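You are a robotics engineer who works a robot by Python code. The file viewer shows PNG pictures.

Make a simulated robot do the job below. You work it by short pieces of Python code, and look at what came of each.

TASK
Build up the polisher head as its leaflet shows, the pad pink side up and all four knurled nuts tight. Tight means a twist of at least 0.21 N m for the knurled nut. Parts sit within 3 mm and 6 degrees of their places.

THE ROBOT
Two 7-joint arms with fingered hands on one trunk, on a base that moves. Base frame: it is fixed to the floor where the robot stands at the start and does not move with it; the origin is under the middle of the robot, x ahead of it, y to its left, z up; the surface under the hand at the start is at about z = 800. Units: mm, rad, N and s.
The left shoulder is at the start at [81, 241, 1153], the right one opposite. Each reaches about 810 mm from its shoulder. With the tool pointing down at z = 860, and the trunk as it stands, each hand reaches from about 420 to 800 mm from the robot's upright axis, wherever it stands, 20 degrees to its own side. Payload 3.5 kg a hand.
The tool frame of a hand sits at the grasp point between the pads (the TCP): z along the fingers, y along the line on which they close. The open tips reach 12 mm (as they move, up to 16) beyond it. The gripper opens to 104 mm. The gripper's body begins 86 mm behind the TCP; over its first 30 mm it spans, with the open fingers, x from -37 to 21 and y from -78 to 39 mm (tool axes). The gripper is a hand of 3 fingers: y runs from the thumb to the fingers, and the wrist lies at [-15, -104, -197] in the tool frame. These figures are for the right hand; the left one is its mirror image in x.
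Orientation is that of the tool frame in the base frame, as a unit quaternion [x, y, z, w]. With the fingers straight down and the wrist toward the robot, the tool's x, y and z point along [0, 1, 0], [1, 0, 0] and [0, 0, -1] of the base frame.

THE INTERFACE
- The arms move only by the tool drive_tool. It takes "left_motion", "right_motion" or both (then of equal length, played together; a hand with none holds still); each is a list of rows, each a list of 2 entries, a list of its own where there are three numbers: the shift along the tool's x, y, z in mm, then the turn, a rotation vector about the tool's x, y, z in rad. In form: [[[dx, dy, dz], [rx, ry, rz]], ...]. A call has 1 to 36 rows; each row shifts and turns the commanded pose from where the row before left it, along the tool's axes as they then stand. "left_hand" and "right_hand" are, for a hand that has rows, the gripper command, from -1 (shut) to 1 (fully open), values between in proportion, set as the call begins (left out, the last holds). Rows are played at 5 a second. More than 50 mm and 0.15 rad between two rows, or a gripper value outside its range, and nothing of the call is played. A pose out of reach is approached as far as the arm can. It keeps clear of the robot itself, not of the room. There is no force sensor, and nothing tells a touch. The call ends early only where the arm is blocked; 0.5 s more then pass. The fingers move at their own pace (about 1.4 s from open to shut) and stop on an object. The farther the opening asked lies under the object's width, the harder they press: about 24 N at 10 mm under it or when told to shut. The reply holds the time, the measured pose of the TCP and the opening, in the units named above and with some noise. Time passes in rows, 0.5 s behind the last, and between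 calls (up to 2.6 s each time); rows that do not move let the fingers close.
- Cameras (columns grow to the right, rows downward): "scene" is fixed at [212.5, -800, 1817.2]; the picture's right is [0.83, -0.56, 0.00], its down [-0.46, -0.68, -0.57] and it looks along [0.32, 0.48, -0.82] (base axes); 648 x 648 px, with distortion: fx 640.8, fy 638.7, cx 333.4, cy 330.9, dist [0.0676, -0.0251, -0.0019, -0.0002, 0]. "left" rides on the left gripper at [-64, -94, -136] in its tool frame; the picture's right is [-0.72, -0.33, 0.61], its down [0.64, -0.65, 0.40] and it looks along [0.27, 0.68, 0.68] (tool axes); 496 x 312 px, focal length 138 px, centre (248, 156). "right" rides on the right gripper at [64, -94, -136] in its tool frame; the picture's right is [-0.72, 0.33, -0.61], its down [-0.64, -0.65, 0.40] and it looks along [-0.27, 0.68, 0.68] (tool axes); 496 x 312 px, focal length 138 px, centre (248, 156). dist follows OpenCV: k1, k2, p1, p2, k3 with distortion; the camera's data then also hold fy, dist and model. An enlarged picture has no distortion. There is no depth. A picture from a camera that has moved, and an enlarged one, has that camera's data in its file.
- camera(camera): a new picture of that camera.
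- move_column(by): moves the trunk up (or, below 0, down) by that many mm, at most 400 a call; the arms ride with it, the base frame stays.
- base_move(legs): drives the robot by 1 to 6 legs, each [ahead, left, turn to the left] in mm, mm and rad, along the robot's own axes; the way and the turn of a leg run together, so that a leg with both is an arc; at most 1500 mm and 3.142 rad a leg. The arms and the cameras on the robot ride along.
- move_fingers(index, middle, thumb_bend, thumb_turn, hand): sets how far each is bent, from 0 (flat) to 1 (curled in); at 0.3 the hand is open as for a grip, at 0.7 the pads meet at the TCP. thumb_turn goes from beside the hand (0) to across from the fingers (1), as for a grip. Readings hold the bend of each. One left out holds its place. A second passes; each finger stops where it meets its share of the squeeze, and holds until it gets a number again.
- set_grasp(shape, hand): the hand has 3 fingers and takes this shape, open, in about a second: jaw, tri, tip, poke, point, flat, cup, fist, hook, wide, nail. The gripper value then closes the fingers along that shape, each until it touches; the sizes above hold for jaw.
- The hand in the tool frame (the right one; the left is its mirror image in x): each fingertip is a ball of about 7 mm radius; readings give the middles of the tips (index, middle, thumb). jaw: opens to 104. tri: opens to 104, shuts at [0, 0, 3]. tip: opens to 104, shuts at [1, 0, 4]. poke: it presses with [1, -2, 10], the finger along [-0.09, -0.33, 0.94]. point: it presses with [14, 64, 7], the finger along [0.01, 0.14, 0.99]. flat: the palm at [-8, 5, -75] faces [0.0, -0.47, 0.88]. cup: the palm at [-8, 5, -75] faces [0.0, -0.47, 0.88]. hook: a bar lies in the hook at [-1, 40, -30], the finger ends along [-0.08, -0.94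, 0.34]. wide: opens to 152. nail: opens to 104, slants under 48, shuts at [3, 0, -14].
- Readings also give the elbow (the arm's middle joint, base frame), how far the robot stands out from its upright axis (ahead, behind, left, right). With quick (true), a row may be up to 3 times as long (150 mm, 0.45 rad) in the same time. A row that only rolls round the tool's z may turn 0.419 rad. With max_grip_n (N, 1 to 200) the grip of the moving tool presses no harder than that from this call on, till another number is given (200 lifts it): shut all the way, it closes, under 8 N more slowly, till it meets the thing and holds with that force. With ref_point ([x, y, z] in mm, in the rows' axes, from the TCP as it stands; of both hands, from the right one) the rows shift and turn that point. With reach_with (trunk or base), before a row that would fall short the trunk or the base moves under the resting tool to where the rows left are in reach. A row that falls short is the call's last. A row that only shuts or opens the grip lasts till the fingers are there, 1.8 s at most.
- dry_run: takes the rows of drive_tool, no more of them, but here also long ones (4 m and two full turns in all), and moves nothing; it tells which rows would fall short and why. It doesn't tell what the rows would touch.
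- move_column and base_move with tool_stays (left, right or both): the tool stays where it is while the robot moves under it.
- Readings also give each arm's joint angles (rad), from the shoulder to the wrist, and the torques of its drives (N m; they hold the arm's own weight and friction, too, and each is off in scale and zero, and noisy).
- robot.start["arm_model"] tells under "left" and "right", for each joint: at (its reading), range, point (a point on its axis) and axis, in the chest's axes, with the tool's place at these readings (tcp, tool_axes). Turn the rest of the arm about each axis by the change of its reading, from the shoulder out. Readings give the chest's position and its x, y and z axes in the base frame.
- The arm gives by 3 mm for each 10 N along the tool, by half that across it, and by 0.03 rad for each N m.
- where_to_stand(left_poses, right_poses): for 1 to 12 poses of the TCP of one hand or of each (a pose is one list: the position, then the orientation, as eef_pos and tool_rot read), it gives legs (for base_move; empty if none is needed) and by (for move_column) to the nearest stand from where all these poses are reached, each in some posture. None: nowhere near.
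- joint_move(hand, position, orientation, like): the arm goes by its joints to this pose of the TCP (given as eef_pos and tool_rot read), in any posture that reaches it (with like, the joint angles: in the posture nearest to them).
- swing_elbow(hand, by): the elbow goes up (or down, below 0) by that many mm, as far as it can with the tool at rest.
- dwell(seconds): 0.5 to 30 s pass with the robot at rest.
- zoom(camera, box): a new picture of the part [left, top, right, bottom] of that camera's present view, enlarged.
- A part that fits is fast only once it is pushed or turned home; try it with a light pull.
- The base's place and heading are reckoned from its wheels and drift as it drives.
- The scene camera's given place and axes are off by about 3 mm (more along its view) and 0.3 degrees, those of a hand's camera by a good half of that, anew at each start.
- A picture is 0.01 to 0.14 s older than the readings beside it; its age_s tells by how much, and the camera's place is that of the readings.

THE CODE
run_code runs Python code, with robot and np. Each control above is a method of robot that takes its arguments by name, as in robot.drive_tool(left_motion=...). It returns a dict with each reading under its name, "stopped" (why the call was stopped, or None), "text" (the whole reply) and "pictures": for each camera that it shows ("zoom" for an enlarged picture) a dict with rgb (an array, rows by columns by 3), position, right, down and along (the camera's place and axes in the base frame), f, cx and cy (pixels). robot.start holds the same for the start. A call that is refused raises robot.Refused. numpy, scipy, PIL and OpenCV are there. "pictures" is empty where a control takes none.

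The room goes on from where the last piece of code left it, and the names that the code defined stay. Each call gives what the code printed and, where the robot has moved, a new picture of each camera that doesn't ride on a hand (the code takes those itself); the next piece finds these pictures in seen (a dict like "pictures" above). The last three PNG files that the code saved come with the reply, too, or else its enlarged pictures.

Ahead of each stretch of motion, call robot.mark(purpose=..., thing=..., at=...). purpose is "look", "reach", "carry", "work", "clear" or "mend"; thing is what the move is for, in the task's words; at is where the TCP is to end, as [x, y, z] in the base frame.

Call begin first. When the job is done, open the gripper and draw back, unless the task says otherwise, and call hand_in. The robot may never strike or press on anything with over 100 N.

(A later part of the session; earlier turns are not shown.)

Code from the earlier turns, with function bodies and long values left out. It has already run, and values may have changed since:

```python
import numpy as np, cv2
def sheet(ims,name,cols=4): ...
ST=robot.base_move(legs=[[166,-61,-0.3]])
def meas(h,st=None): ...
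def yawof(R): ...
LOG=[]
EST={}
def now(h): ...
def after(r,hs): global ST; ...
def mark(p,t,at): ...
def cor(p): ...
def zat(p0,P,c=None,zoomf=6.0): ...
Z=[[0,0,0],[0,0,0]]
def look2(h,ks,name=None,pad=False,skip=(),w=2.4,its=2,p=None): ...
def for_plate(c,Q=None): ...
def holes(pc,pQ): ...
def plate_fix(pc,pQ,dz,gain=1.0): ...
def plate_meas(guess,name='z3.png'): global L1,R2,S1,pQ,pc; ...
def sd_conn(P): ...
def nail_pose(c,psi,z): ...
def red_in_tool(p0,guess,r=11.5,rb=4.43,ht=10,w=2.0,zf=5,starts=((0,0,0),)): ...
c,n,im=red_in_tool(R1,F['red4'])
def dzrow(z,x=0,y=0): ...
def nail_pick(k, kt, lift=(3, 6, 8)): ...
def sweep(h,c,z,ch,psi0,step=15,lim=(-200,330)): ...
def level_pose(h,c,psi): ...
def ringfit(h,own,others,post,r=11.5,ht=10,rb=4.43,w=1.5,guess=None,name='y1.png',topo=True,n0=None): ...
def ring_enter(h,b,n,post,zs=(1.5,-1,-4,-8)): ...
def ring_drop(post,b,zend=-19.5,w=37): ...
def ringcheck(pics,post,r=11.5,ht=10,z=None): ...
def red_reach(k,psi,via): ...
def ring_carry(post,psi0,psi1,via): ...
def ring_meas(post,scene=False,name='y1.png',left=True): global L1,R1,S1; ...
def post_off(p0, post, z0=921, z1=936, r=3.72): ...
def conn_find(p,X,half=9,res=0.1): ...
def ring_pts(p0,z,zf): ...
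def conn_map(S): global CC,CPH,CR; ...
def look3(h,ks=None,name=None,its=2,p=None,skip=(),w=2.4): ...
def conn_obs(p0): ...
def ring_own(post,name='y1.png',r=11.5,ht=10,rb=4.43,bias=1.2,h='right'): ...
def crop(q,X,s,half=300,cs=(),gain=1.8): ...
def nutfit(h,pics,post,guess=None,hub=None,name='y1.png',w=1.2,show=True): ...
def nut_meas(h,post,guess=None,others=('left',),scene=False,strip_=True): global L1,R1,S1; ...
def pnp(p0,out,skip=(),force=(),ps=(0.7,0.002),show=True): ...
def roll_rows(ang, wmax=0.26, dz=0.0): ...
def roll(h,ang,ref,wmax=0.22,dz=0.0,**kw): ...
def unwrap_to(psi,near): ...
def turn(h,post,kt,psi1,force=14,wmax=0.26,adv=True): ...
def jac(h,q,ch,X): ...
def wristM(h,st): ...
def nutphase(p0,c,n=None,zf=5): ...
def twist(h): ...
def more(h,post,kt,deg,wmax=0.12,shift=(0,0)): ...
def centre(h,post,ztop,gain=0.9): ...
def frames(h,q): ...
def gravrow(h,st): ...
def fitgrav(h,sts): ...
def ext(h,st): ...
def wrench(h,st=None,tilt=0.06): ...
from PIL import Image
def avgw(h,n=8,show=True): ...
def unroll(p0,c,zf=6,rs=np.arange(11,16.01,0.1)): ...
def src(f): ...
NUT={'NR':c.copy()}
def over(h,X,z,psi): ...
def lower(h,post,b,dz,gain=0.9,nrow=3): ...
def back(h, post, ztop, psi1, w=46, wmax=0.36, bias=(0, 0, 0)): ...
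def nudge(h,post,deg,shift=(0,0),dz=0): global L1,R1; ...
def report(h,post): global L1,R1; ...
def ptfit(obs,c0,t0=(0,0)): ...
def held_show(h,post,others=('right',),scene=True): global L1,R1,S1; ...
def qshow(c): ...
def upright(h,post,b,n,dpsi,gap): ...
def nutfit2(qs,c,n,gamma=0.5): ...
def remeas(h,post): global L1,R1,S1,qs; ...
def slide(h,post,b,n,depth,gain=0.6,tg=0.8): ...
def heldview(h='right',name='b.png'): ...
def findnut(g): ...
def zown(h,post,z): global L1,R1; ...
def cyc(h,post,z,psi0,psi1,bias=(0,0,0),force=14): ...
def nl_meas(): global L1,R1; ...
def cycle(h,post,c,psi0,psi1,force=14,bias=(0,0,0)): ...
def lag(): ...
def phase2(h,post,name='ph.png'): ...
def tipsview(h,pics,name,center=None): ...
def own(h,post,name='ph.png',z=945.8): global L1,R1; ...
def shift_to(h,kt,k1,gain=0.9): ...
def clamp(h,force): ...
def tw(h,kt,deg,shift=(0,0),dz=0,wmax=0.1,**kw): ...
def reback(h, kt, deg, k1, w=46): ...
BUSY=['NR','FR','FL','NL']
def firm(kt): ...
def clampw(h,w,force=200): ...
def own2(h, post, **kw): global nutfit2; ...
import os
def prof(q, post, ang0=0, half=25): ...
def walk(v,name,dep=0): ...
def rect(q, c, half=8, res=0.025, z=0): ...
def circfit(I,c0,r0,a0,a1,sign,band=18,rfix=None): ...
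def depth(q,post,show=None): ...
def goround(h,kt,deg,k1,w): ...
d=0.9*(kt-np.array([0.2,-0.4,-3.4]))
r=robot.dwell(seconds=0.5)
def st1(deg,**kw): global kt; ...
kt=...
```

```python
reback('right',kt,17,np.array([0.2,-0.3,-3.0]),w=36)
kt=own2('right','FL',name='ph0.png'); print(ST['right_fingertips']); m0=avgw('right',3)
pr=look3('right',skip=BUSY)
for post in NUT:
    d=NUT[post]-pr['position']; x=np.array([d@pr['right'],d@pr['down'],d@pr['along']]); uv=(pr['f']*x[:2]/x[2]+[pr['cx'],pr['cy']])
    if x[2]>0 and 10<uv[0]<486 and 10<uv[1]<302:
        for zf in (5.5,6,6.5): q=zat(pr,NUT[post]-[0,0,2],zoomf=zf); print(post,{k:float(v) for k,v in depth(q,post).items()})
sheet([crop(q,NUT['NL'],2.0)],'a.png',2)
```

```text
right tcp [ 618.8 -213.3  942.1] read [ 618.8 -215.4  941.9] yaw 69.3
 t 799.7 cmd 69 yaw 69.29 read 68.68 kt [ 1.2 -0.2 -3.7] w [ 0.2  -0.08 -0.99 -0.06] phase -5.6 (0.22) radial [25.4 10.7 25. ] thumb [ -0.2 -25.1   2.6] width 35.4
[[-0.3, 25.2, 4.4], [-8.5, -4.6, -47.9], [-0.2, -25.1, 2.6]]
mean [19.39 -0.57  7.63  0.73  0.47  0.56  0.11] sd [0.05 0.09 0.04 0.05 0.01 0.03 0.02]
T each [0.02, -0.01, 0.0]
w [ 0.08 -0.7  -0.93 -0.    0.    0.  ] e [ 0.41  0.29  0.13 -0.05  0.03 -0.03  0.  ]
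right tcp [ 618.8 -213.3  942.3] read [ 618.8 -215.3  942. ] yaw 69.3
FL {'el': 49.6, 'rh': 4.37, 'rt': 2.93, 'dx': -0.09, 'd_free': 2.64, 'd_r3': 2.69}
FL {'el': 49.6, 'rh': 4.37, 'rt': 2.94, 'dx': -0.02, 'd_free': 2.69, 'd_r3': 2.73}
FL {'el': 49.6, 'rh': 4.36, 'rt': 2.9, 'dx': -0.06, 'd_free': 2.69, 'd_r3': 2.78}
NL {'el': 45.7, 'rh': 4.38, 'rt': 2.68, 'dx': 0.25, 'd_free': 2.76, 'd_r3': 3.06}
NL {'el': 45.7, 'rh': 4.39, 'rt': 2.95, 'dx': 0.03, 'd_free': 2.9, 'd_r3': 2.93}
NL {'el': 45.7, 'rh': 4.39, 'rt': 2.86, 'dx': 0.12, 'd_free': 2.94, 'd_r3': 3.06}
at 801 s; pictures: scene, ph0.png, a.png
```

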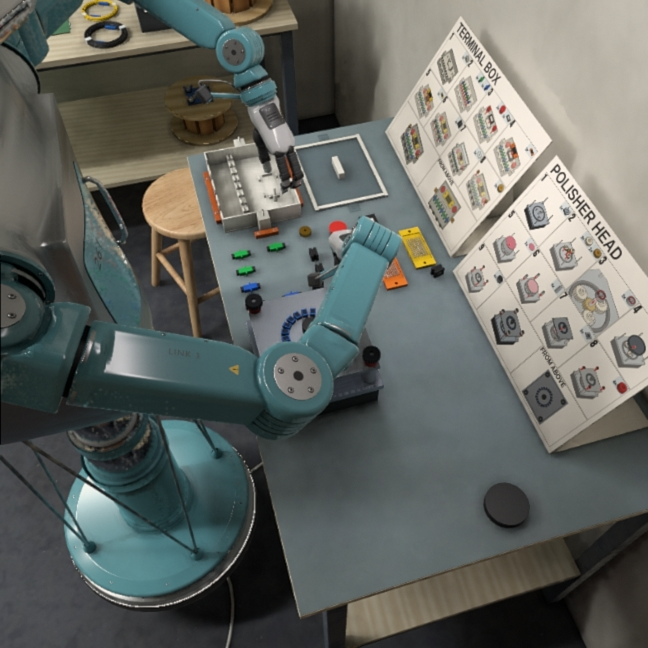

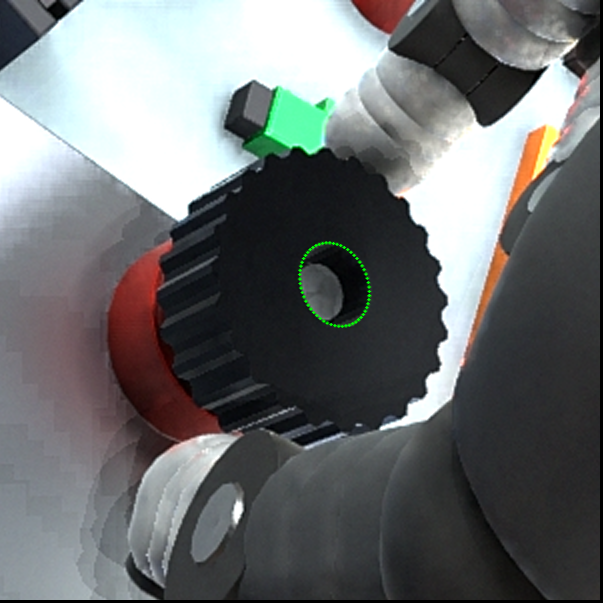

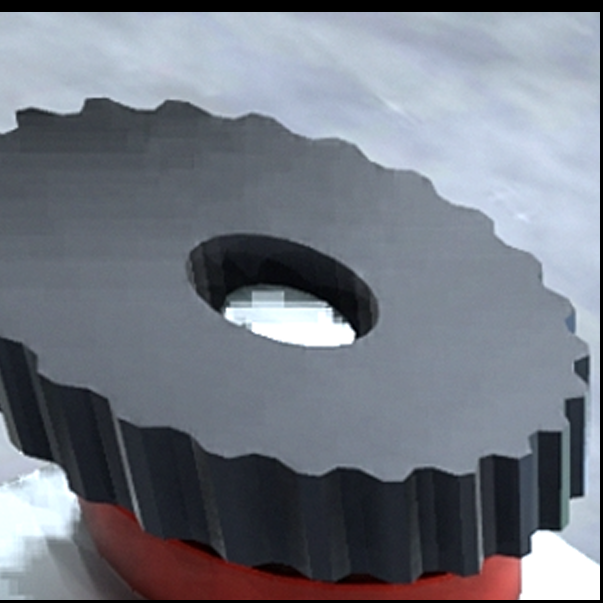

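```python
print('NL phase',phase2('right','NL',name='p1.png'),'FL',phase2('right','FL',name='p2.png'))
d=0.9*(kt-np.array([0.0,-0.4,-3.0])); mark('work','knurled nut',now('right')[0]+now('right')[1]@d)
r=robot.drive_tool(right_motion=[dzrow(d[2],d[0],d[1]),Z,Z],right_hand=-1+2*17/104,max_grip_n=200); after(r,0); EST.pop('right',None)
print(ST['right_fingertips'],ST['right_bend'],ST['right_gripper_width'],wrench('right')[0].round(2))
if wrench('right')[0][2]<1.5:
    clampw('right',11); print(ST['right_gripper_width'],wrench('right')[0].round(2))
kt=own2('right','FL',name='ph0.png')
```

```text
right tcp [ 618.8 -213.3  942.3] read [ 618.8 -215.3  942. ] yaw 69.3
right tcp [ 618.8 -213.3  942.3] read [ 618.8 -215.3  942. ] yaw 69.3
NL phase (0.14, 0.2, 129) FL (-5.35, 0.22, 234)
[[1.2, 13.0, 3.0], [-8.5, -2.9, -49.9], [0.0, -17.1, 2.4]] [0.66, 0.95, 0.62, 1.0] 18.5 [ 1.2  -0.7   3.73  0.   -0.   -0.01]
right tcp [ 617.6 -212.2  943.6] read [ 618.2 -213.7  944.3] yaw 69.2
 t 802.5 cmd 69 yaw 69.20 read 68.55 kt [-0.4 -0.6 -2.2] w [ 1.2  -0.7   3.73 -0.01] phase -5.6 (0.21) radial [13.7  8.4 16.5] thumb [  0.  -17.1   2.4] width 18.5
at 803 s; pictures: scene, p1.png, p2.png, ph0.png
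```

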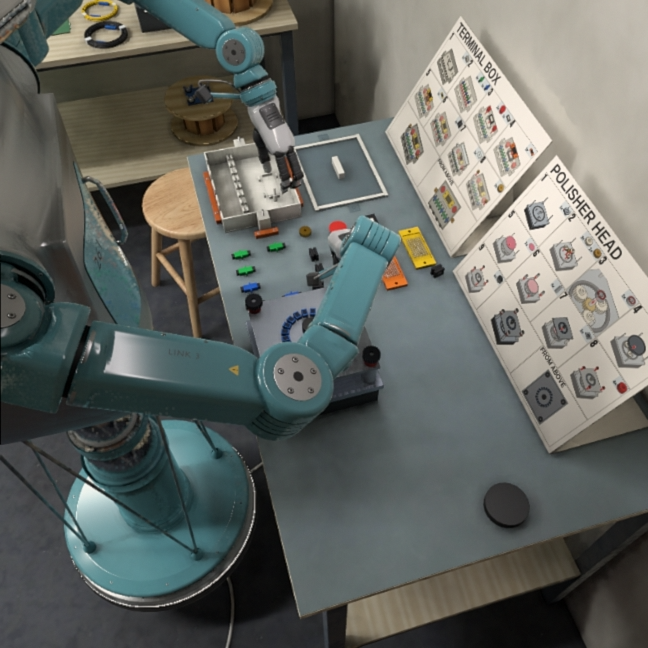

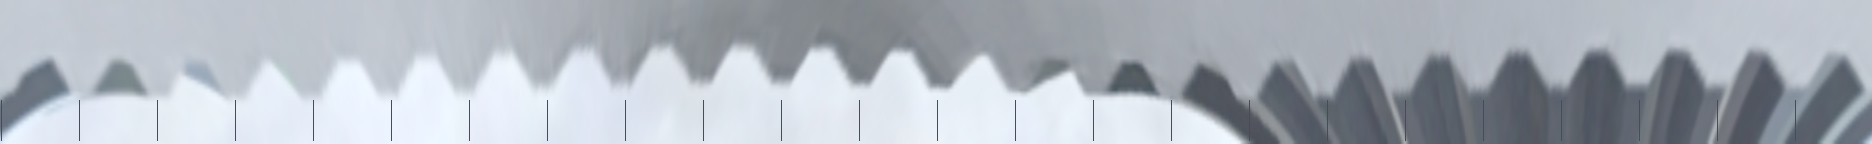

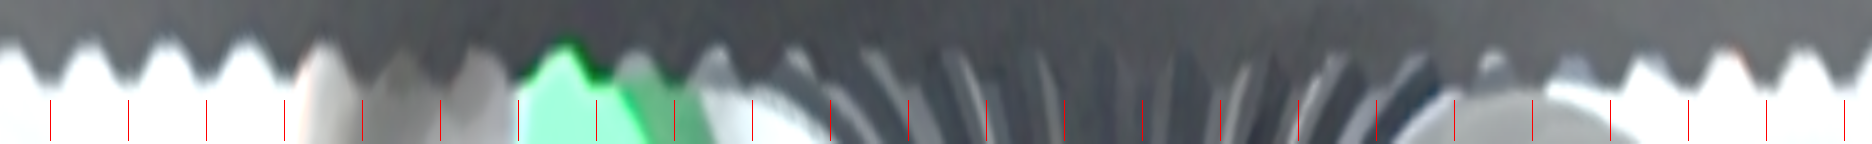

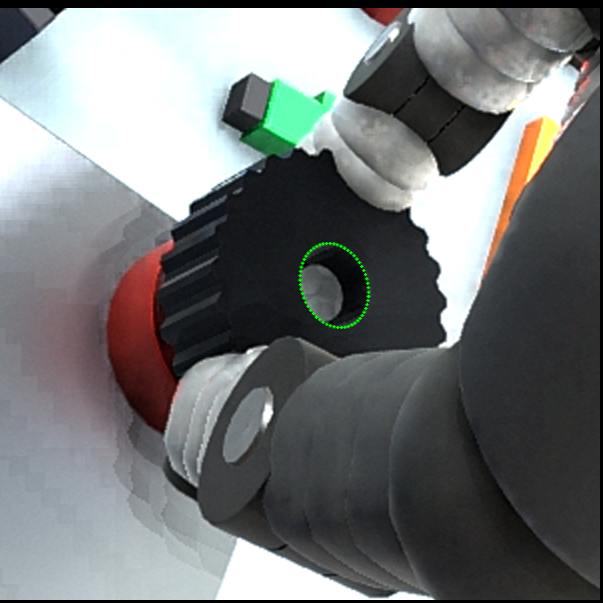

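```python
for i in range(5):
    r=robot.dwell(seconds=0.5); after(r,0); print(ST['clock'],ST['right_fingertips'],ST['right_bend'],ST['right_gripper_width'],wrench('right')[0][[0,1,2,5]].round(2),meas('right')[0])
EST.clear(); pl=look3('left',skip=BUSY); pr=look3('right',skip=BUSY); P,R=now('right'); print((R.T@(NUT['FL']-P)).round(1))
ims=[crop(zat(pl,NUT['FL']-[0,0,3],zoomf=9),NUT['FL']-[0,0,3],2.2,gain=1.5),crop(zat(pr,NUT['FL']-[0,0,3],zoomf=6),NUT['FL']-[0,0,3],2.2,gain=1.5)]
sheet(ims,'e.png',2)
```

```text
803.1 [[1.2, 14.1, 4.3], [-7.7, -3.1, -55.0], [0.1, -18.1, 2.8]] [0.65, 0.98, 0.62, 1.0] 18.2 [ 1.28 -0.61  3.63  0.02] [ 617.9 -213.7  943.9]
803.6 [[0.2, 14.8, 3.0], [-9.3, -5.2, -54.1], [0.1, -18.1, 2.8]] [0.64, 0.97, 0.62, 1.0] 20.0 [ 1.69 -1.23  3.09 -0.01] [ 617.9 -214.2  943.6]
804.1 [[-0.4, 14.5, 3.6], [-7.7, -2.5, -57.1], [0.3, -17.2, 3.2]] [0.65, 1.0, 0.63, 1.0] 17.8 [ 0.55  0.8   4.54 -0.04] [ 617.7 -214.3  943.4]
804.7 [[-0.4, 14.5, 3.6], [-8.4, -3.3, -55.8], [0.3, -17.6, 3.6]] [0.65, 0.99, 0.62, 1.0] 17.8 [ 0.54 -0.43  2.28 -0.  ] [ 617.6 -214.1  943.4]
805.2 [[-0.4, 14.5, 3.6], [-8.1, -3.1, -53.3], [0.3, -17.6, 3.6]] [0.65, 0.97, 0.63, 1.0] 18.2 [ 0.14  0.27  2.2  -0.02] [ 617.6 -214.1  943.1]
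left tcp [637.8  36.5 984.2] read [636.5  36.5 984. ] yaw -85.4
right tcp [ 617.1 -212.3  942.6] read [ 617.6 -214.1  943.1] yaw 69.2
[-1.5 -2.2 -3.2]
at 805 s; pictures: scene, e.png
```

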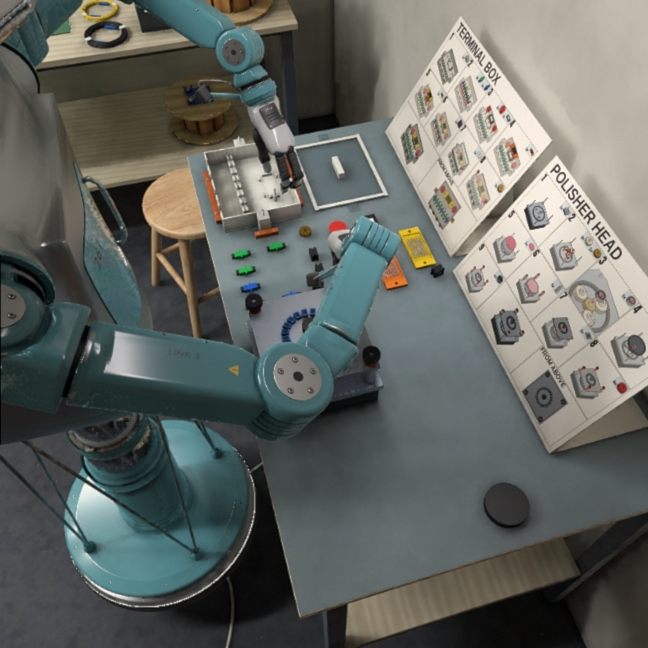

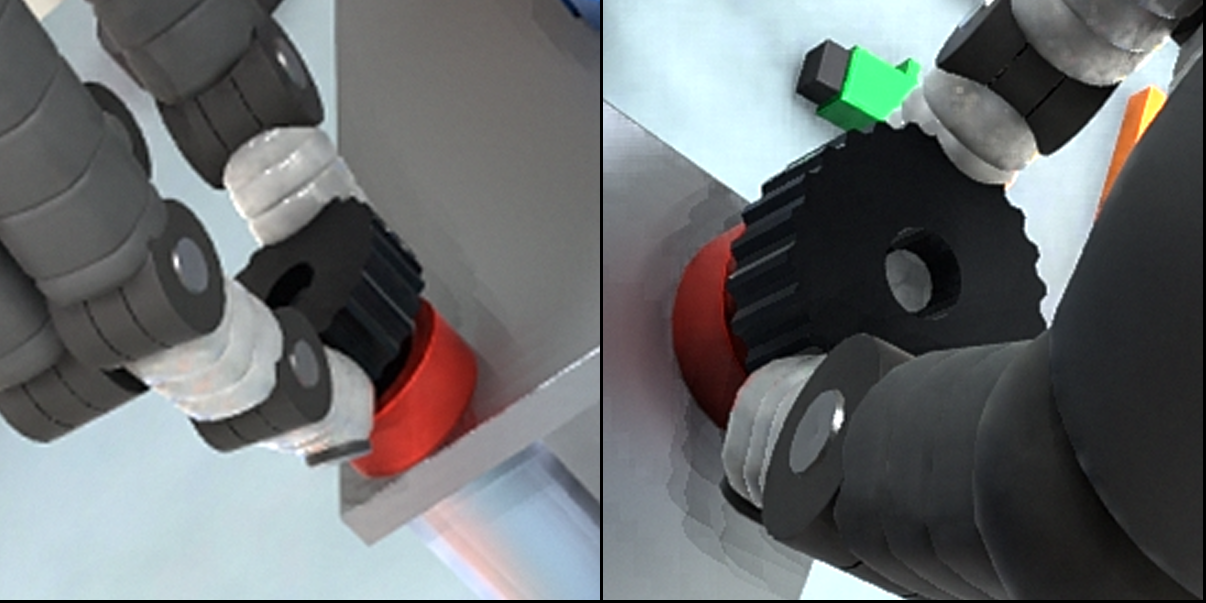

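```python
kt=own2('right','FL',name='ph0.png')
reback('right',kt,-5,np.array([0.3,0.0,-3.6]),w=34)
kt=own2('right','FL',name='ph0.png'); print(ST['right_fingertips'])
```

```text
right tcp [ 617.1 -212.3  942.6] read [ 617.6 -214.1  943.1] yaw 69.2
 t 805.2 cmd 69 yaw 69.23 read 68.68 kt [-0.8 -0.4 -3.2] w [ 0.14  0.27  2.2  -0.02] phase -4.9 (0.23) radial [14.9  7.8 17.3] thumb [  0.3 -17.6   3.6] width 18.2
right tcp [ 617.9 -213.2  941.5] read [ 619.  -214.2  941.1] yaw 64.5
 t 806.9 cmd 64 yaw 64.55 read 63.87 kt [ 0.4  0.1 -4.3] w [-0.02 -0.64 -0.68  0.09] phase -5.8 (0.21) radial [24.3 11.1 24.9] thumb [  0.3 -24.8   3.1] width 34.2
[[-0.3, 24.4, 4.6], [-9.6, -4.8, -47.1], [0.3, -24.8, 3.1]]
at 807 s; pictures: scene, ph0.png
```

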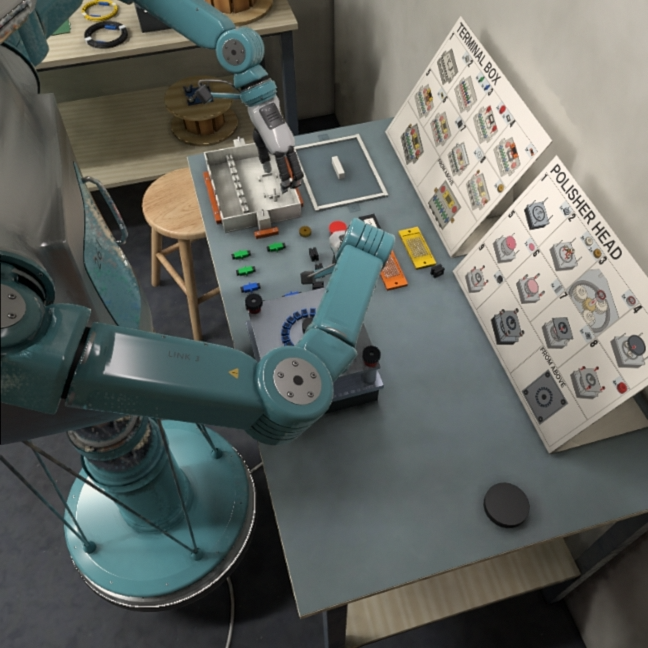

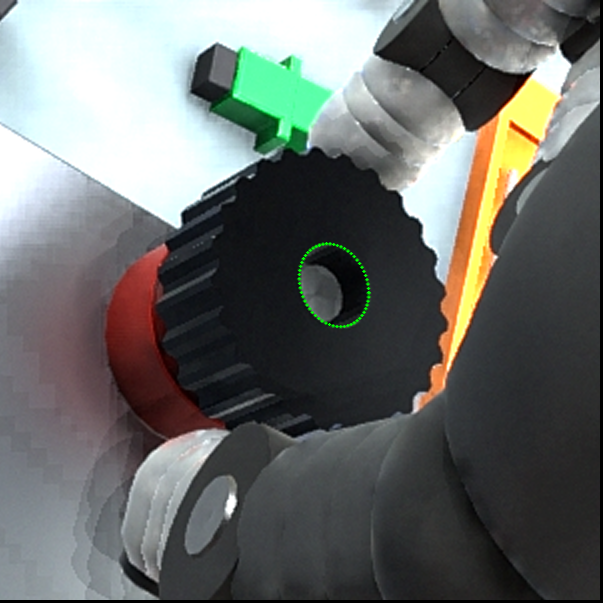

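```python
def gap(): t=ST['right_fingertips']; return round(t[0][1]-t[2][1]-15,1)
clampw('right',18); print(gap(),ST['right_gripper_width'],wrench('right')[0].round(2))
kt=own2('right','FL',name='ph0.png')
```

```text
[[3.3, 17.0, 4.1], [-9.1, -3.2, -52.6], [0.3, -19.8, 2.6]] [0.63, 0.96, 0.61, 1.0]
21.8 23.7 [ 1.95  0.9  -0.73  0.01 -0.    0.05]
right tcp [ 618.6 -214.2  941.4] read [ 619.4 -215.7  941.5] yaw 64.5
 t 808.3 cmd 64 yaw 64.53 read 63.87 kt [ 1.4  0.8 -4.4] w [ 1.95  0.9  -0.73  0.05] phase -3.3 (0.23) radial [16.3 11.2 20.6] thumb [  0.3 -19.8   2.6] width 23.7
at 808 s; pictures: scene, ph0.png
```

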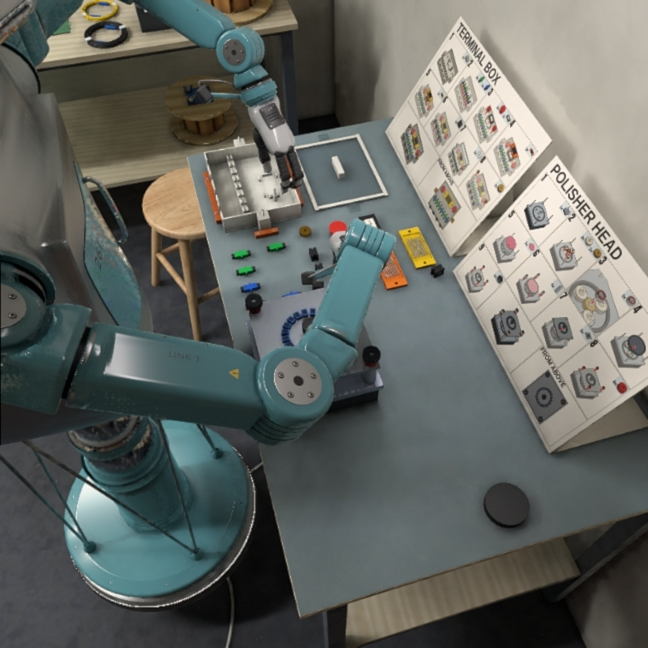

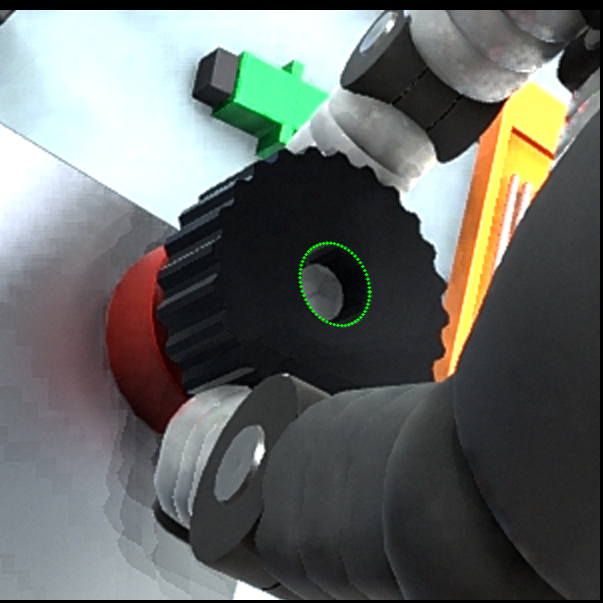

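```python
def ok(): return gap()>18.5 and wrench('right')[0][2]<2.5
clampw('right',12); print(gap(),ST['right_gripper_width'],wrench('right')[0].round(2))
kt=own2('right','FL',name='ph0.png')
for i in range(2):
    if not ok(): break
    st1(6,wmax=0.06); print('gap',gap())
```

```text
[[6.2, 17.1, 4.2], [-9.0, -3.0, -58.2], [-2.7, -18.1, 2.5]] [0.63, 1.0, 0.62, 1.0]
20.2 23.9 [ 2.09  1.49 -1.4  -0.01 -0.01  0.1 ]
right tcp [ 618.9 -214.5  941.3] read [ 619.6 -216.1  941.4] yaw 64.6
 t 809.0 cmd 64 yaw 64.55 read 63.87 kt [ 1.8  1.  -4.5] w [ 2.09  1.49 -1.4   0.1 ] phase 6.8 (0.23) radial [16.7 11.5 19.6] thumb [ -2.7 -18.1   2.5] width 23.9
[2.0, 17.0, 2.8] [0.9, -18.1, 3.1] 22.5 e [ 0.05  0.34 -0.06  0.35  0.13  0.13  0.12]
right tcp [ 618.5 -214.5  941.1] read [ 619.4 -216.1  941.3] yaw 58.8
 t 809.9 cmd 58 yaw 58.76 read 58.06 kt [ 1.4  0.9 -4.7] w [ 0.55 -0.58 -1.18  0.12] phase 3.3 (0.23) radial [16.1 11.  19. ] thumb [  0.9 -18.1   3.1] width 22.5
gap 20.1
[2.0, 17.0, 2.8] [0.9, -18.1, 3.1] 22.4 e [ 0.69 -1.02  1.3   1.03  0.3   0.79  0.26]
right tcp [ 618.3 -214.3  941.2] read [ 619.2 -216.1  941.4] yaw 52.3
 t 810.8 cmd 52 yaw 52.33 read 51.72 kt [ 1.4  0.6 -4.6] w [ 0.89  1.8  -3.01  0.23] phase -2.1 (0.23) radial [16.4 10.8 18.7] thumb [  0.9 -18.1   3.1] width 22.4
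gap 20.1
at 811 s; pictures: scene, ph0.png
```

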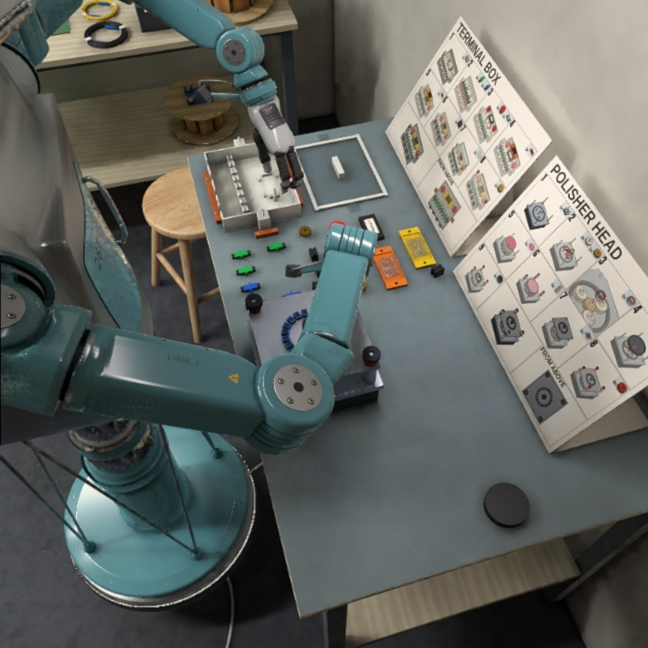

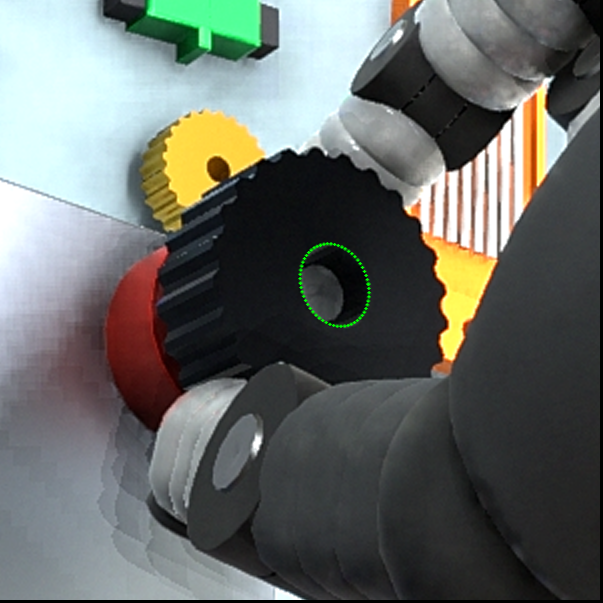

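```python
for i in range(2):
    if not ok() or (i>0 and wrench('right')[0][5]>0.33): break
    st1(6,wmax=0.06); print('gap',gap())
m=avgw('right',2)
```

```text
[3.9, 16.9, 3.3] [1.0, -17.8, 2.8] 23.4 e [ 0.22 -2.41  0.5   1.87  0.63  0.25  0.3 ]
right tcp [ 619.4 -215.8  941.4] read [ 620.  -219.1  942.3] yaw 46.3
 t 812.5 cmd 46 yaw 46.31 read 45.69 kt [ 3.1  0.8 -4.4] w [ 3.77  0.67 -2.64  0.15] phase 6.4 (0.21) radial [16.1 12.6 18.7] thumb [  1.  -17.8   2.8] width 23.4
gap 19.7
[6.0, 16.4, 3.3] [1.0, -17.7, 2.5] 23.7 e [ 0.93 -2.84  1.58  1.83  0.82  0.92  0.32]
right tcp [ 618.7 -215.6  941.6] read [ 619.5 -219.1  942.5] yaw 40.3
 t 813.6 cmd 40 yaw 40.25 read 39.59 kt [ 2.6  0.9 -4.2] w [ 3.99  1.55 -3.94  0.17] phase 4.8 (0.22) radial [15.9 12.1 18.7] thumb [  1.  -17.7   2.5] width 23.7
gap 19.1
mean [18.66 -3.44  9.24  2.64  0.96  1.79  0.46] sd [1.18 1.09 0.87 0.73 0.39 0.06 0.06]
T each [0.19, 0.13]
w [ 4.73  2.21 -3.32  0.    0.01  0.15] e [ 0.69 -3.48  1.26  2.12  0.93  0.96  0.35]
at 815 s; pictures: scene, ph0.png
```

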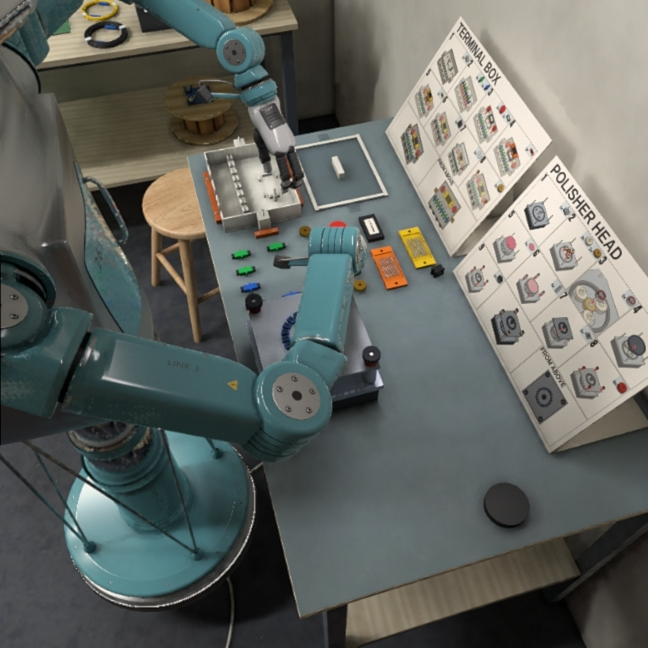

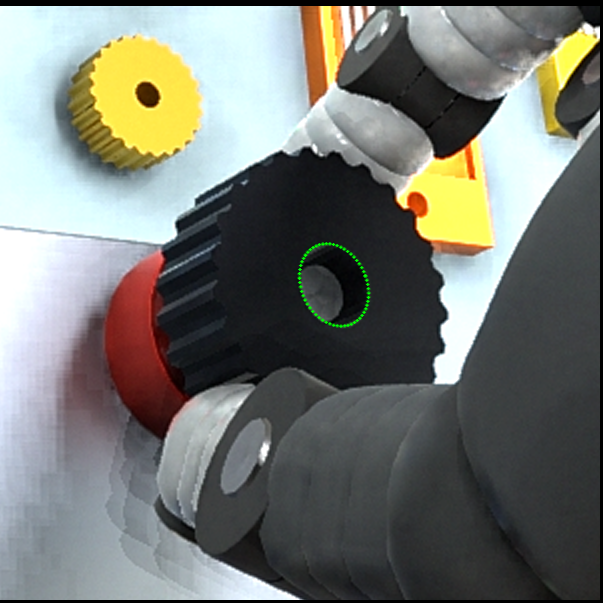

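```python
st1(6,shift=(-0.8,0),wmax=0.06); print('gap',gap())
if ok(): 
    sh=float(np.clip(-0.2*wrench('right')[0][0],-0.8,0.8)); st1(6,shift=(sh,0),wmax=0.06); print('gap',gap())
```

```text
[5.4, 17.1, 4.3] [2.2, -18.8, 3.2] 22.2 e [-0.49 -2.97  0.82  2.38  0.94  0.99  0.49]
right tcp [ 618.7 -216.5  941.8] read [ 619.1 -218.9  942.3] yaw 34.6
 t 815.5 cmd 34 yaw 34.58 read 34.05 kt [ 3.2  1.1 -4. ] w [ 5.37  1.   -3.11  0.3 ] phase -3.0 (0.21) radial [16.1 12.7 20. ] thumb [  2.2 -18.8   3.2] width 22.2
gap 20.9
[5.4, 17.1, 4.3] [4.4, -17.4, 2.8] 22.7 e [ 0.25 -3.17  1.08  2.15  0.61  1.03  0.47]
right tcp [ 618.9 -216.8  941.7] read [ 619.3 -219.4  942.2] yaw 28.4
 t 816.4 cmd 28 yaw 28.35 read 27.74 kt [ 3.6  0.8 -4.1] w [ 4.78  1.72 -3.07  0.29] phase 3.8 (0.22) radial [16.4 13.1 18.2] thumb [  4.4 -17.4   2.8] width 22.7
gap 19.5
at 816 s; pictures: scene, ph0.png
```

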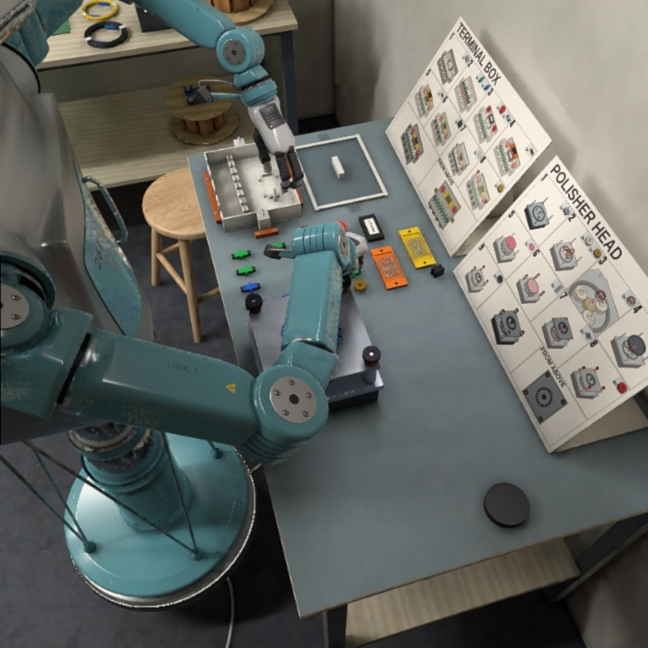

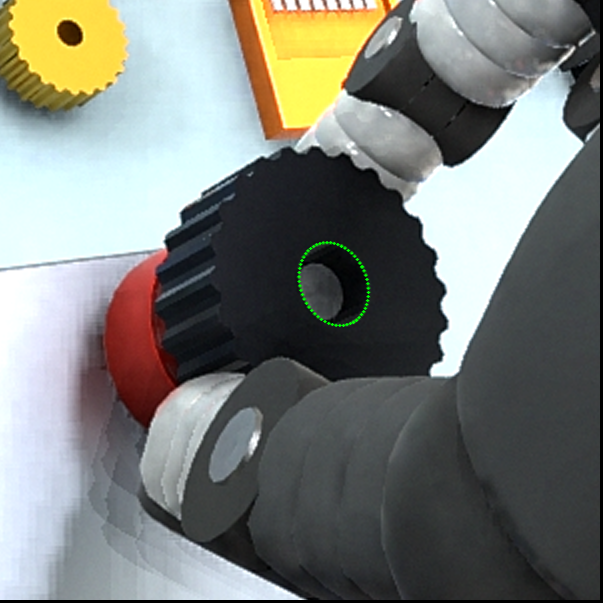

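```python
for i in range(2):
    if not ok() or (i>0 and wrench('right')[0][5]>0.34): break
    sh=float(np.clip(-0.15*wrench('right')[0][0],-0.7,0.7)); st1(6,shift=(sh,0),wmax=0.06); print('gap',gap())
m1=avgw('right',2); print(ST['right_fingertips'],ST['right_bend'])
```

```text
[5.4, 17.1, 4.3] [2.4, -17.4, 2.8] 22.7 e [ 1.15 -3.7   2.32  2.4   0.44  1.43  0.54]
right tcp [ 618.5 -216.9  941.7] read [ 618.8 -219.2  942.4] yaw 22.5
 t 817.3 cmd 22 yaw 22.46 read 21.92 kt [ 3.5  0.7 -4.1] w [ 5.12  2.4  -4.92  0.33] phase 2.3 (0.19) radial [16.5 12.9 18.1] thumb [  2.4 -17.4   2.8] width 22.7
gap 19.5
[-0.1, 14.0, 2.5] [0.2, -14.8, 1.9] 19.4 e [ 2.33  1.61  2.19 -0.58 -0.75 -0.6   0.01]
right tcp [ 617.  -213.8  942.6] read [ 617.7 -216.1  942.7] yaw 16.5
 t 818.3 cmd 16 yaw 16.53 read 16.26 kt [ 0.1  1.  -3.2] w [-3.91 -1.25 -4.95  0.17] phase -4.4 (0.15) radial [13.   9.7 15.8] thumb [  0.2 -14.8   1.9] width 19.4
gap 13.8
mean [ 2.08e+01  7.40e-01  9.88e+00  2.80e-01 -9.90e-01  1.50e-01  1.00e-02] sd [0.42 0.33 0.13 0.13 0.07 0.17 0.01]
T each [0.03, 0.06]
w [-4.62 -0.18 -4.16  0.01  0.01  0.05] e [ 3.33  2.15  2.22 -1.1  -0.83 -0.41 -0.1 ]
[[-0.1, 14.0, 2.5], [-9.1, -2.2, -58.4], [0.0, -16.2, 3.9]] [0.65, 1.0, 0.63, 1.0]
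at 819 s; pictures: scene, ph0.png
```

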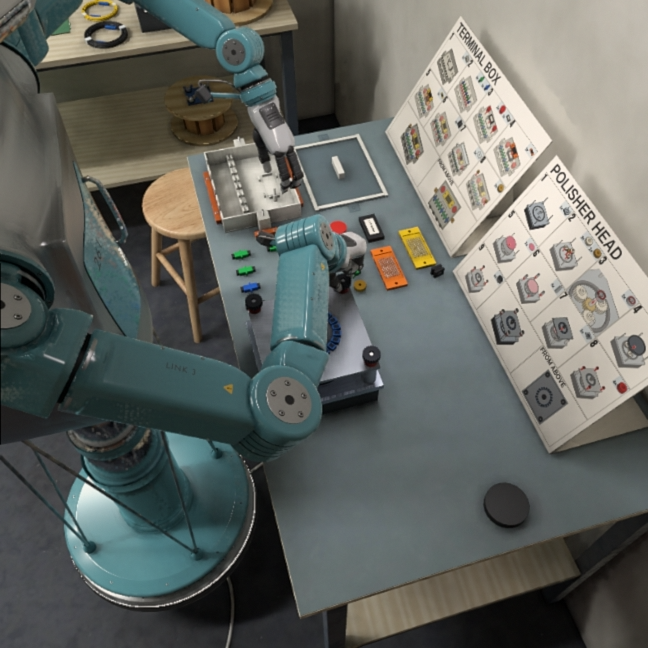

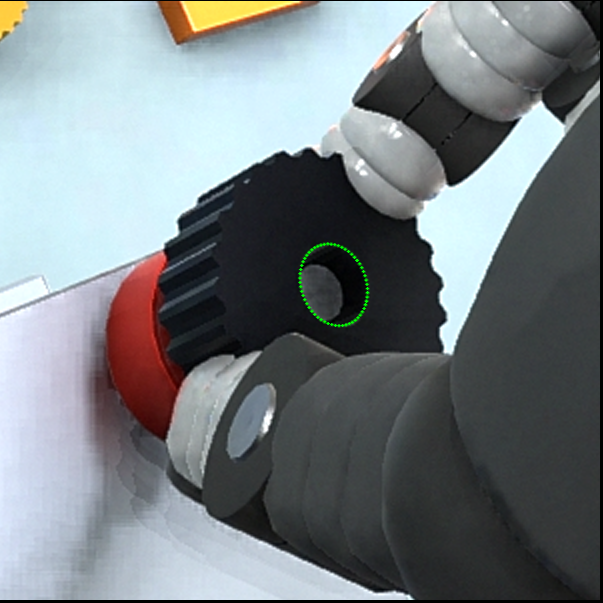

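```python
mark('clear','knurled nut',now('right')[0])
r=robot.drive_tool(right_motion=[Z],right_hand=-1+2*46/104,max_grip_n=200); after(r,0); EST.pop('right',None)
kt=own2('right','FL',name='ph0.png'); m0=avgw('right',4)
pr=look3('right',skip=BUSY)
for zf in (5,5.5,6,6.5): q=zat(pr,NUT['FL']-[0,0,2],zoomf=zf); print({k:float(v) for k,v in depth(q,'FL').items()})
for s in LOG[-22:]: print(s['clock'],'yaw %.2f'%yawof(meas('right',s)[1]),wrench('right',s)[0][[0,1,2,5]].round(2),np.array(s['right_joint torques']))
```

```text
right tcp [ 618.3 -216.2  943.7] read [ 617.4 -218.8  943.7] yaw 16.1
 t 821.1 cmd 16 yaw 16.08 read 15.78 kt [ 2.7  0.5 -2.1] w [0.29 0.2  0.06 0.  ] phase -4.8 (0.19) radial [29.3 12.2 32.7] thumb [  0.4 -32.1   2.5] width 46.5
mean [17.26 -0.86  7.6   1.16 -0.17  0.6   0.11] sd [0.08 0.08 0.13 0.08 0.01 0.02 0.01]
T each [-0.0, -0.01, 0.03, 0.0]
w [-0.15 -0.26 -0.44  0.    0.01  0.01] e [ 0.36  0.13  0.21 -0.02  0.03  0.02  0.  ]
right tcp [ 618.3 -216.1  943.7] read [ 617.4 -218.8  943.7] yaw 16.1
{'el': 50.1, 'rh': 4.39, 'rt': 2.95, 'dx': -0.01, 'd_free': 2.66, 'd_r3': 2.69}
{'el': 50.1, 'rh': 4.4, 'rt': 2.97, 'dx': -0.06, 'd_free': 2.7, 'd_r3': 2.7}
{'el': 50.1, 'rh': 4.38, 'rt': 2.96, 'dx': 0.01, 'd_free': 2.71, 'd_r3': 2.72}
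{'el': 50.1, 'rh': 4.39, 'rt': 2.93, 'dx': 0.06, 'd_free': 2.69, 'd_r3': 2.74}
804.7 yaw 68.68 [ 0.54 -0.43  2.28 -0.  ] [17.18 -0.34  6.13  0.62  0.36  0.37  0.1 ]
805.2 yaw 68.68 [ 0.14  0.27  2.2  -0.02] [17.57 -0.67  6.53  0.5   0.41  0.5   0.08]
806.9 yaw 63.87 [-0.02 -0.64 -0.68  0.09] [18.64 -0.27  7.54  0.92  0.34  0.75  0.18]
808.3 yaw 63.87 [ 1.95  0.9  -0.73  0.05] [18.85 -1.74  7.38  1.47  0.78  0.61  0.25]
809.0 yaw 63.87 [ 2.09  1.49 -1.4   0.1 ] [18.05 -1.76  7.89  1.85  0.91  0.94  0.29]
809.9 yaw 58.06 [ 0.55 -0.58 -1.18  0.12] [18.62 -0.4   7.7   1.    0.43  0.86  0.23]
810.8 yaw 51.72 [ 0.89  1.8  -3.01  0.23] [19.15 -1.47  9.31  1.6   0.51  1.61  0.37]
812.5 yaw 45.69 [ 3.77  0.67 -2.64  0.15] [18.38 -2.56  8.41  2.35  0.76  1.05  0.41]
813.6 yaw 39.59 [ 3.99  1.55 -3.94  0.17] [18.9  -2.93  9.6   2.41  0.86  1.75  0.43]
814.1 yaw 39.69 [ 3.04  2.05 -3.96  0.19] [19.49 -2.67  9.85  2.12  0.69  1.83  0.42]
814.6 yaw 39.59 [ 6.5   2.34 -2.69  0.13] [17.82 -4.21  8.62  3.15  1.24  1.75  0.51]
815.5 yaw 34.05 [ 5.37  1.   -3.11  0.3 ] [16.93 -3.07  8.65  2.95  0.91  1.8   0.6 ]
816.4 yaw 27.74 [ 4.78  1.72 -3.07  0.29] [17.63 -3.29  8.88  2.8   0.52  1.79  0.58]
817.3 yaw 21.92 [ 5.12  2.4  -4.92  0.33] [18.48 -3.82 10.16  3.09  0.29  2.15  0.65]
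818.3 yaw 16.26 [-3.91 -1.25 -4.95  0.17] [19.6   0.32  9.86  0.71 -0.92 -0.05  0.12]
818.8 yaw 15.94 [-4.81  0.3  -3.77  0.03] [20.5   0.97  9.97  0.19 -1.04  0.27  0.  ]
819.3 yaw 15.94 [-4.44 -0.66 -4.55  0.06] [ 2.109e+01  5.100e-01  9.780e+00  3.700e-01 -9.400e-01  3.000e-02
  2.000e-02]
821.1 yaw 15.78 [0.29 0.2  0.06 0.  ] [17.13 -1.23  7.51  1.16 -0.15  0.59  0.12]
821.6 yaw 15.78 [-0.08 -0.43 -0.77 -0.  ] [17.37 -0.92  7.58  1.27 -0.16  0.62  0.11]
822.1 yaw 15.78 [-0.25 -0.46 -0.58 -0.01] [17.21 -0.77  7.62  1.19 -0.16  0.61  0.1 ]
822.6 yaw 15.78 [-0.16 -0.08 -0.14  0.03] [17.25 -0.83  7.45  1.1  -0.18  0.59  0.13]
823.1 yaw 15.78 [-0.13 -0.08 -0.29  0.  ] [17.21 -0.93  7.76  1.1  -0.17  0.59  0.11]
at 823 s; pictures: scene, ph0.png
```

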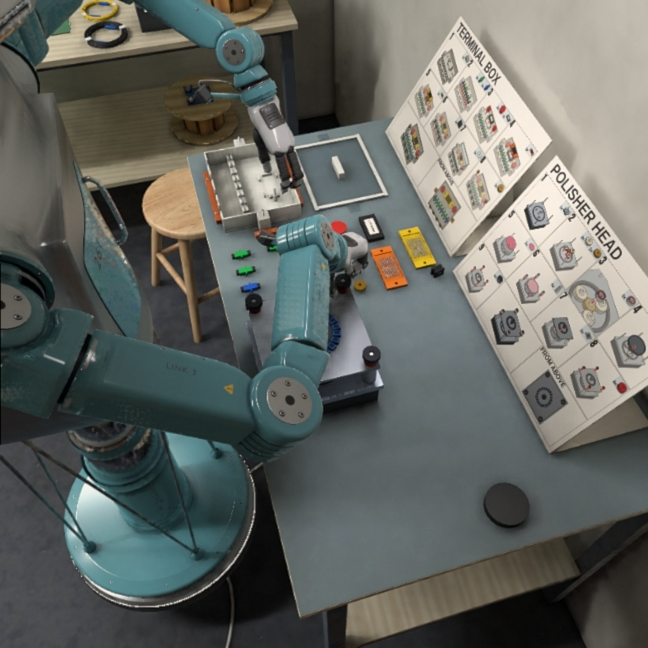

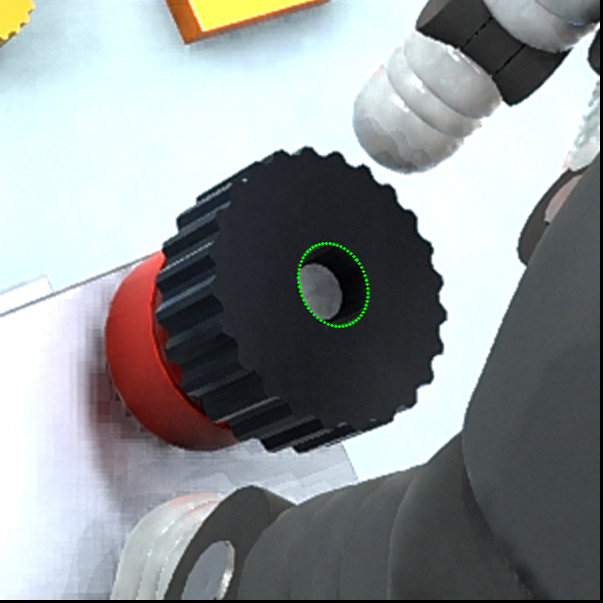

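```python
fs_=sorted(os.listdir('.')); print(len(fs_),fs_[:5],[f for f in fs_ if not f[0].isdigit()][:60])
zs=sorted([f for f in fs_ if f.endswith('_zoom.png')],key=lambda f:int(f.split('_')[0])); print(len(zs),zs[:3],zs[-3:])
im=Image.open(zs[-1]); print(im.info)
```

```text
34 ['.link', '.mark', '.new', '.shown', 'a.png'] ['.link', '.mark', '.new', '.shown', 'a.png', 'b.png', 'c.png', 'd.png', 'e.png', 'full.png', 'l.png', 'leaf.png', 'leafR.png', 'left.png', 'now.json', 'p1.png', 'p2.png', 'ph.png', 'ph0.png', 'ph1.png', 'ph2.png', 'pics', 'printed.txt', 'q0.png', 'q1.png', 'q2.png', 'r.png', 'right.png', 'top.png', 'y1.png', 'y2.png', 'z1.png', 'z2.png', 'z3.png']
0 [] []
Traceback (most recent call last):
  File "code354", line 3, in <module>
    im=Image.open(zs[-1]); print(im.info)
                  ~~^^^^
IndexError: list index out of range
at 823 s; pictures: none, as the robot has not moved
```

```python
ps_=sorted(os.listdir('pics')); print(len(ps_),ps_[:3],ps_[-3:])
zs=sorted([f for f in ps_ if f.endswith('_zoom.png')],key=lambda f:int(f.split('_')[0])); print(len(zs),zs[:2],zs[-2:])
if zs: print(Image.open('pics/'+zs[-1]).info)
```

```text
12318 ['000_left.json', '000_left.png', '000_right.json'] ['998_zoom.png', '999_zoom.json', '999_zoom.png']
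5299 ['002_zoom.png', '003_zoom.png'] ['6743_zoom.png', '6744_zoom.png']
{}
at 823 s; pictures: none, as the robot has not moved
```

```python
import json
print(open('pics/'+zs[-1].replace('.png','.json')).read()[:600])
cand=[]
for f in zs:
    n_=int(f.split('_')[0])
    if n_<4000: continue
    j=json.load(open('pics/'+f.replace('.png','.json'))); p_=np.array(j['position']); d=NUT['NL']-[0,0,5]-p_
    x=np.array([d@np.array(j['right']),d@np.array(j['down']),d@np.array(j['along'])])
    if x[2]>0 and np.linalg.norm(d)<420:
        uv=j['f']*x[:2]/x[2]+[j['cx'],j['cy']]
        if abs(uv[0]-248)<45 and abs(uv[1]-156)<45: cand.append((n_,f,j)); 
print(len(cand))
for n_,f,j in cand[-70:]: print(n_,np.round(j['position']),round(j['f']))
```

```text
{"position": [510.0, -182.1, 1079.3], "right": [0.5061, -0.6034, 0.6162], "down": [-0.4545, -0.7938, -0.4041], "along": [0.733, -0.0755, -0.676], "f": 891.8, "cx": 289.9, "cy": -11.5, "age_s": 0.05}
147
5023 [ 378. -234. 1088.] 686
5024 [ 566.  127. 1119.] 686
5035 [ 378. -234. 1088.] 686
5036 [ 566.  127. 1119.] 827
5049 [ 378. -236. 1088.] 686
5050 [ 567.  126. 1120.] 686
5051 [ 567.  126. 1120.] 554
5066 [ 433. -280. 1096.] 686
5067 [ 567.  125. 1121.] 686
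5078 [ 433. -280. 1096.] 686
5079 [ 567.  125. 1121.] 827
5096 [ 496. -276. 1076.] 686
5097 [ 567.  125. 1121.] 686
5112 [ 446. -279. 1080.] 686
5113 [ 566.  125. 1121.] 686
5154 [ 486. -280. 1076.] 686
5155 [ 567.  126. 1121.] 686
5170 [ 486. -280. 1076.] 686
5171 [ 567.  126. 1121.] 827
5188 [ 487. -279. 1076.] 686
5189 [ 565.  126. 1121.] 686
5202 [ 437. -275. 1078.] 686
5203 [ 565.  126. 1121.] 686
5217 [ 378. -241. 1076.] 686
5218 [ 565.  126. 1121.] 686
5227 [ 378. -241. 1076.] 686
5237 [ 378. -241. 1076.] 827
5247 [ 351. -177. 1077.] 686
5248 [ 566.  124. 1120.] 686
5254 [ 351. -177. 1077.] 827
5260 [ 351. -177. 1077.] 686
5271 [ 351. -152. 1077.] 686
5272 [ 567.  126. 1121.] 686
5278 [ 351. -152. 1077.] 827
5284 [ 351. -152. 1077.] 686
5295 [ 567.  126. 1121.] 827
5296 [ 351. -152. 1077.] 827
5298 [ 351. -152. 1077.] 686
5299 [ 567.  126. 1121.] 827
5331 [ 372. -235. 1079.] 686
5332 [ 567.  126. 1121.] 686
5342 [ 372. -235. 1079.] 827
5356 [ 372. -235. 1079.] 686
5357 [ 567.  126. 1121.] 827
5369 [ 372. -235. 1079.] 827
5378 [ 370. -234. 1079.] 827
5387 [ 370. -233. 1078.] 827
5397 [ 359. -212. 1077.] 827
5404 [ 353. -190. 1079.] 827
5412 [ 350. -167. 1078.] 827
5424 [ 359. -215. 1078.] 827
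5435 [ 358. -215. 1078.] 827
5443 [ 348. -185. 1079.] 827
5457 [ 366. -225. 1079.] 827
5470 [ 366. -225. 1080.] 827
5478 [ 350. -180. 1079.] 827
5671 [ 567.  125. 1120.] 686
5922 [ 567.  125. 1120.] 827
6090 [ 537. -296. 1079.] 827
6091 [ 537. -296. 1079.] 1226
6092 [ 537. -296. 1079.] 827
6093 [ 537. -296. 1079.] 1226
6153 [ 540. -296. 1075.] 827
6154 [ 540. -296. 1075.] 1226
6155 [ 540. -296. 1075.] 827
6156 [ 540. -296. 1075.] 1226
6444 [ 525. -279. 1077.] 755
6445 [ 525. -279. 1077.] 827
6446 [ 525. -279. 1077.] 892
6467 [ 525. -279. 1077.] 827
at 823 s; pictures: none, as the robot has not moved
```

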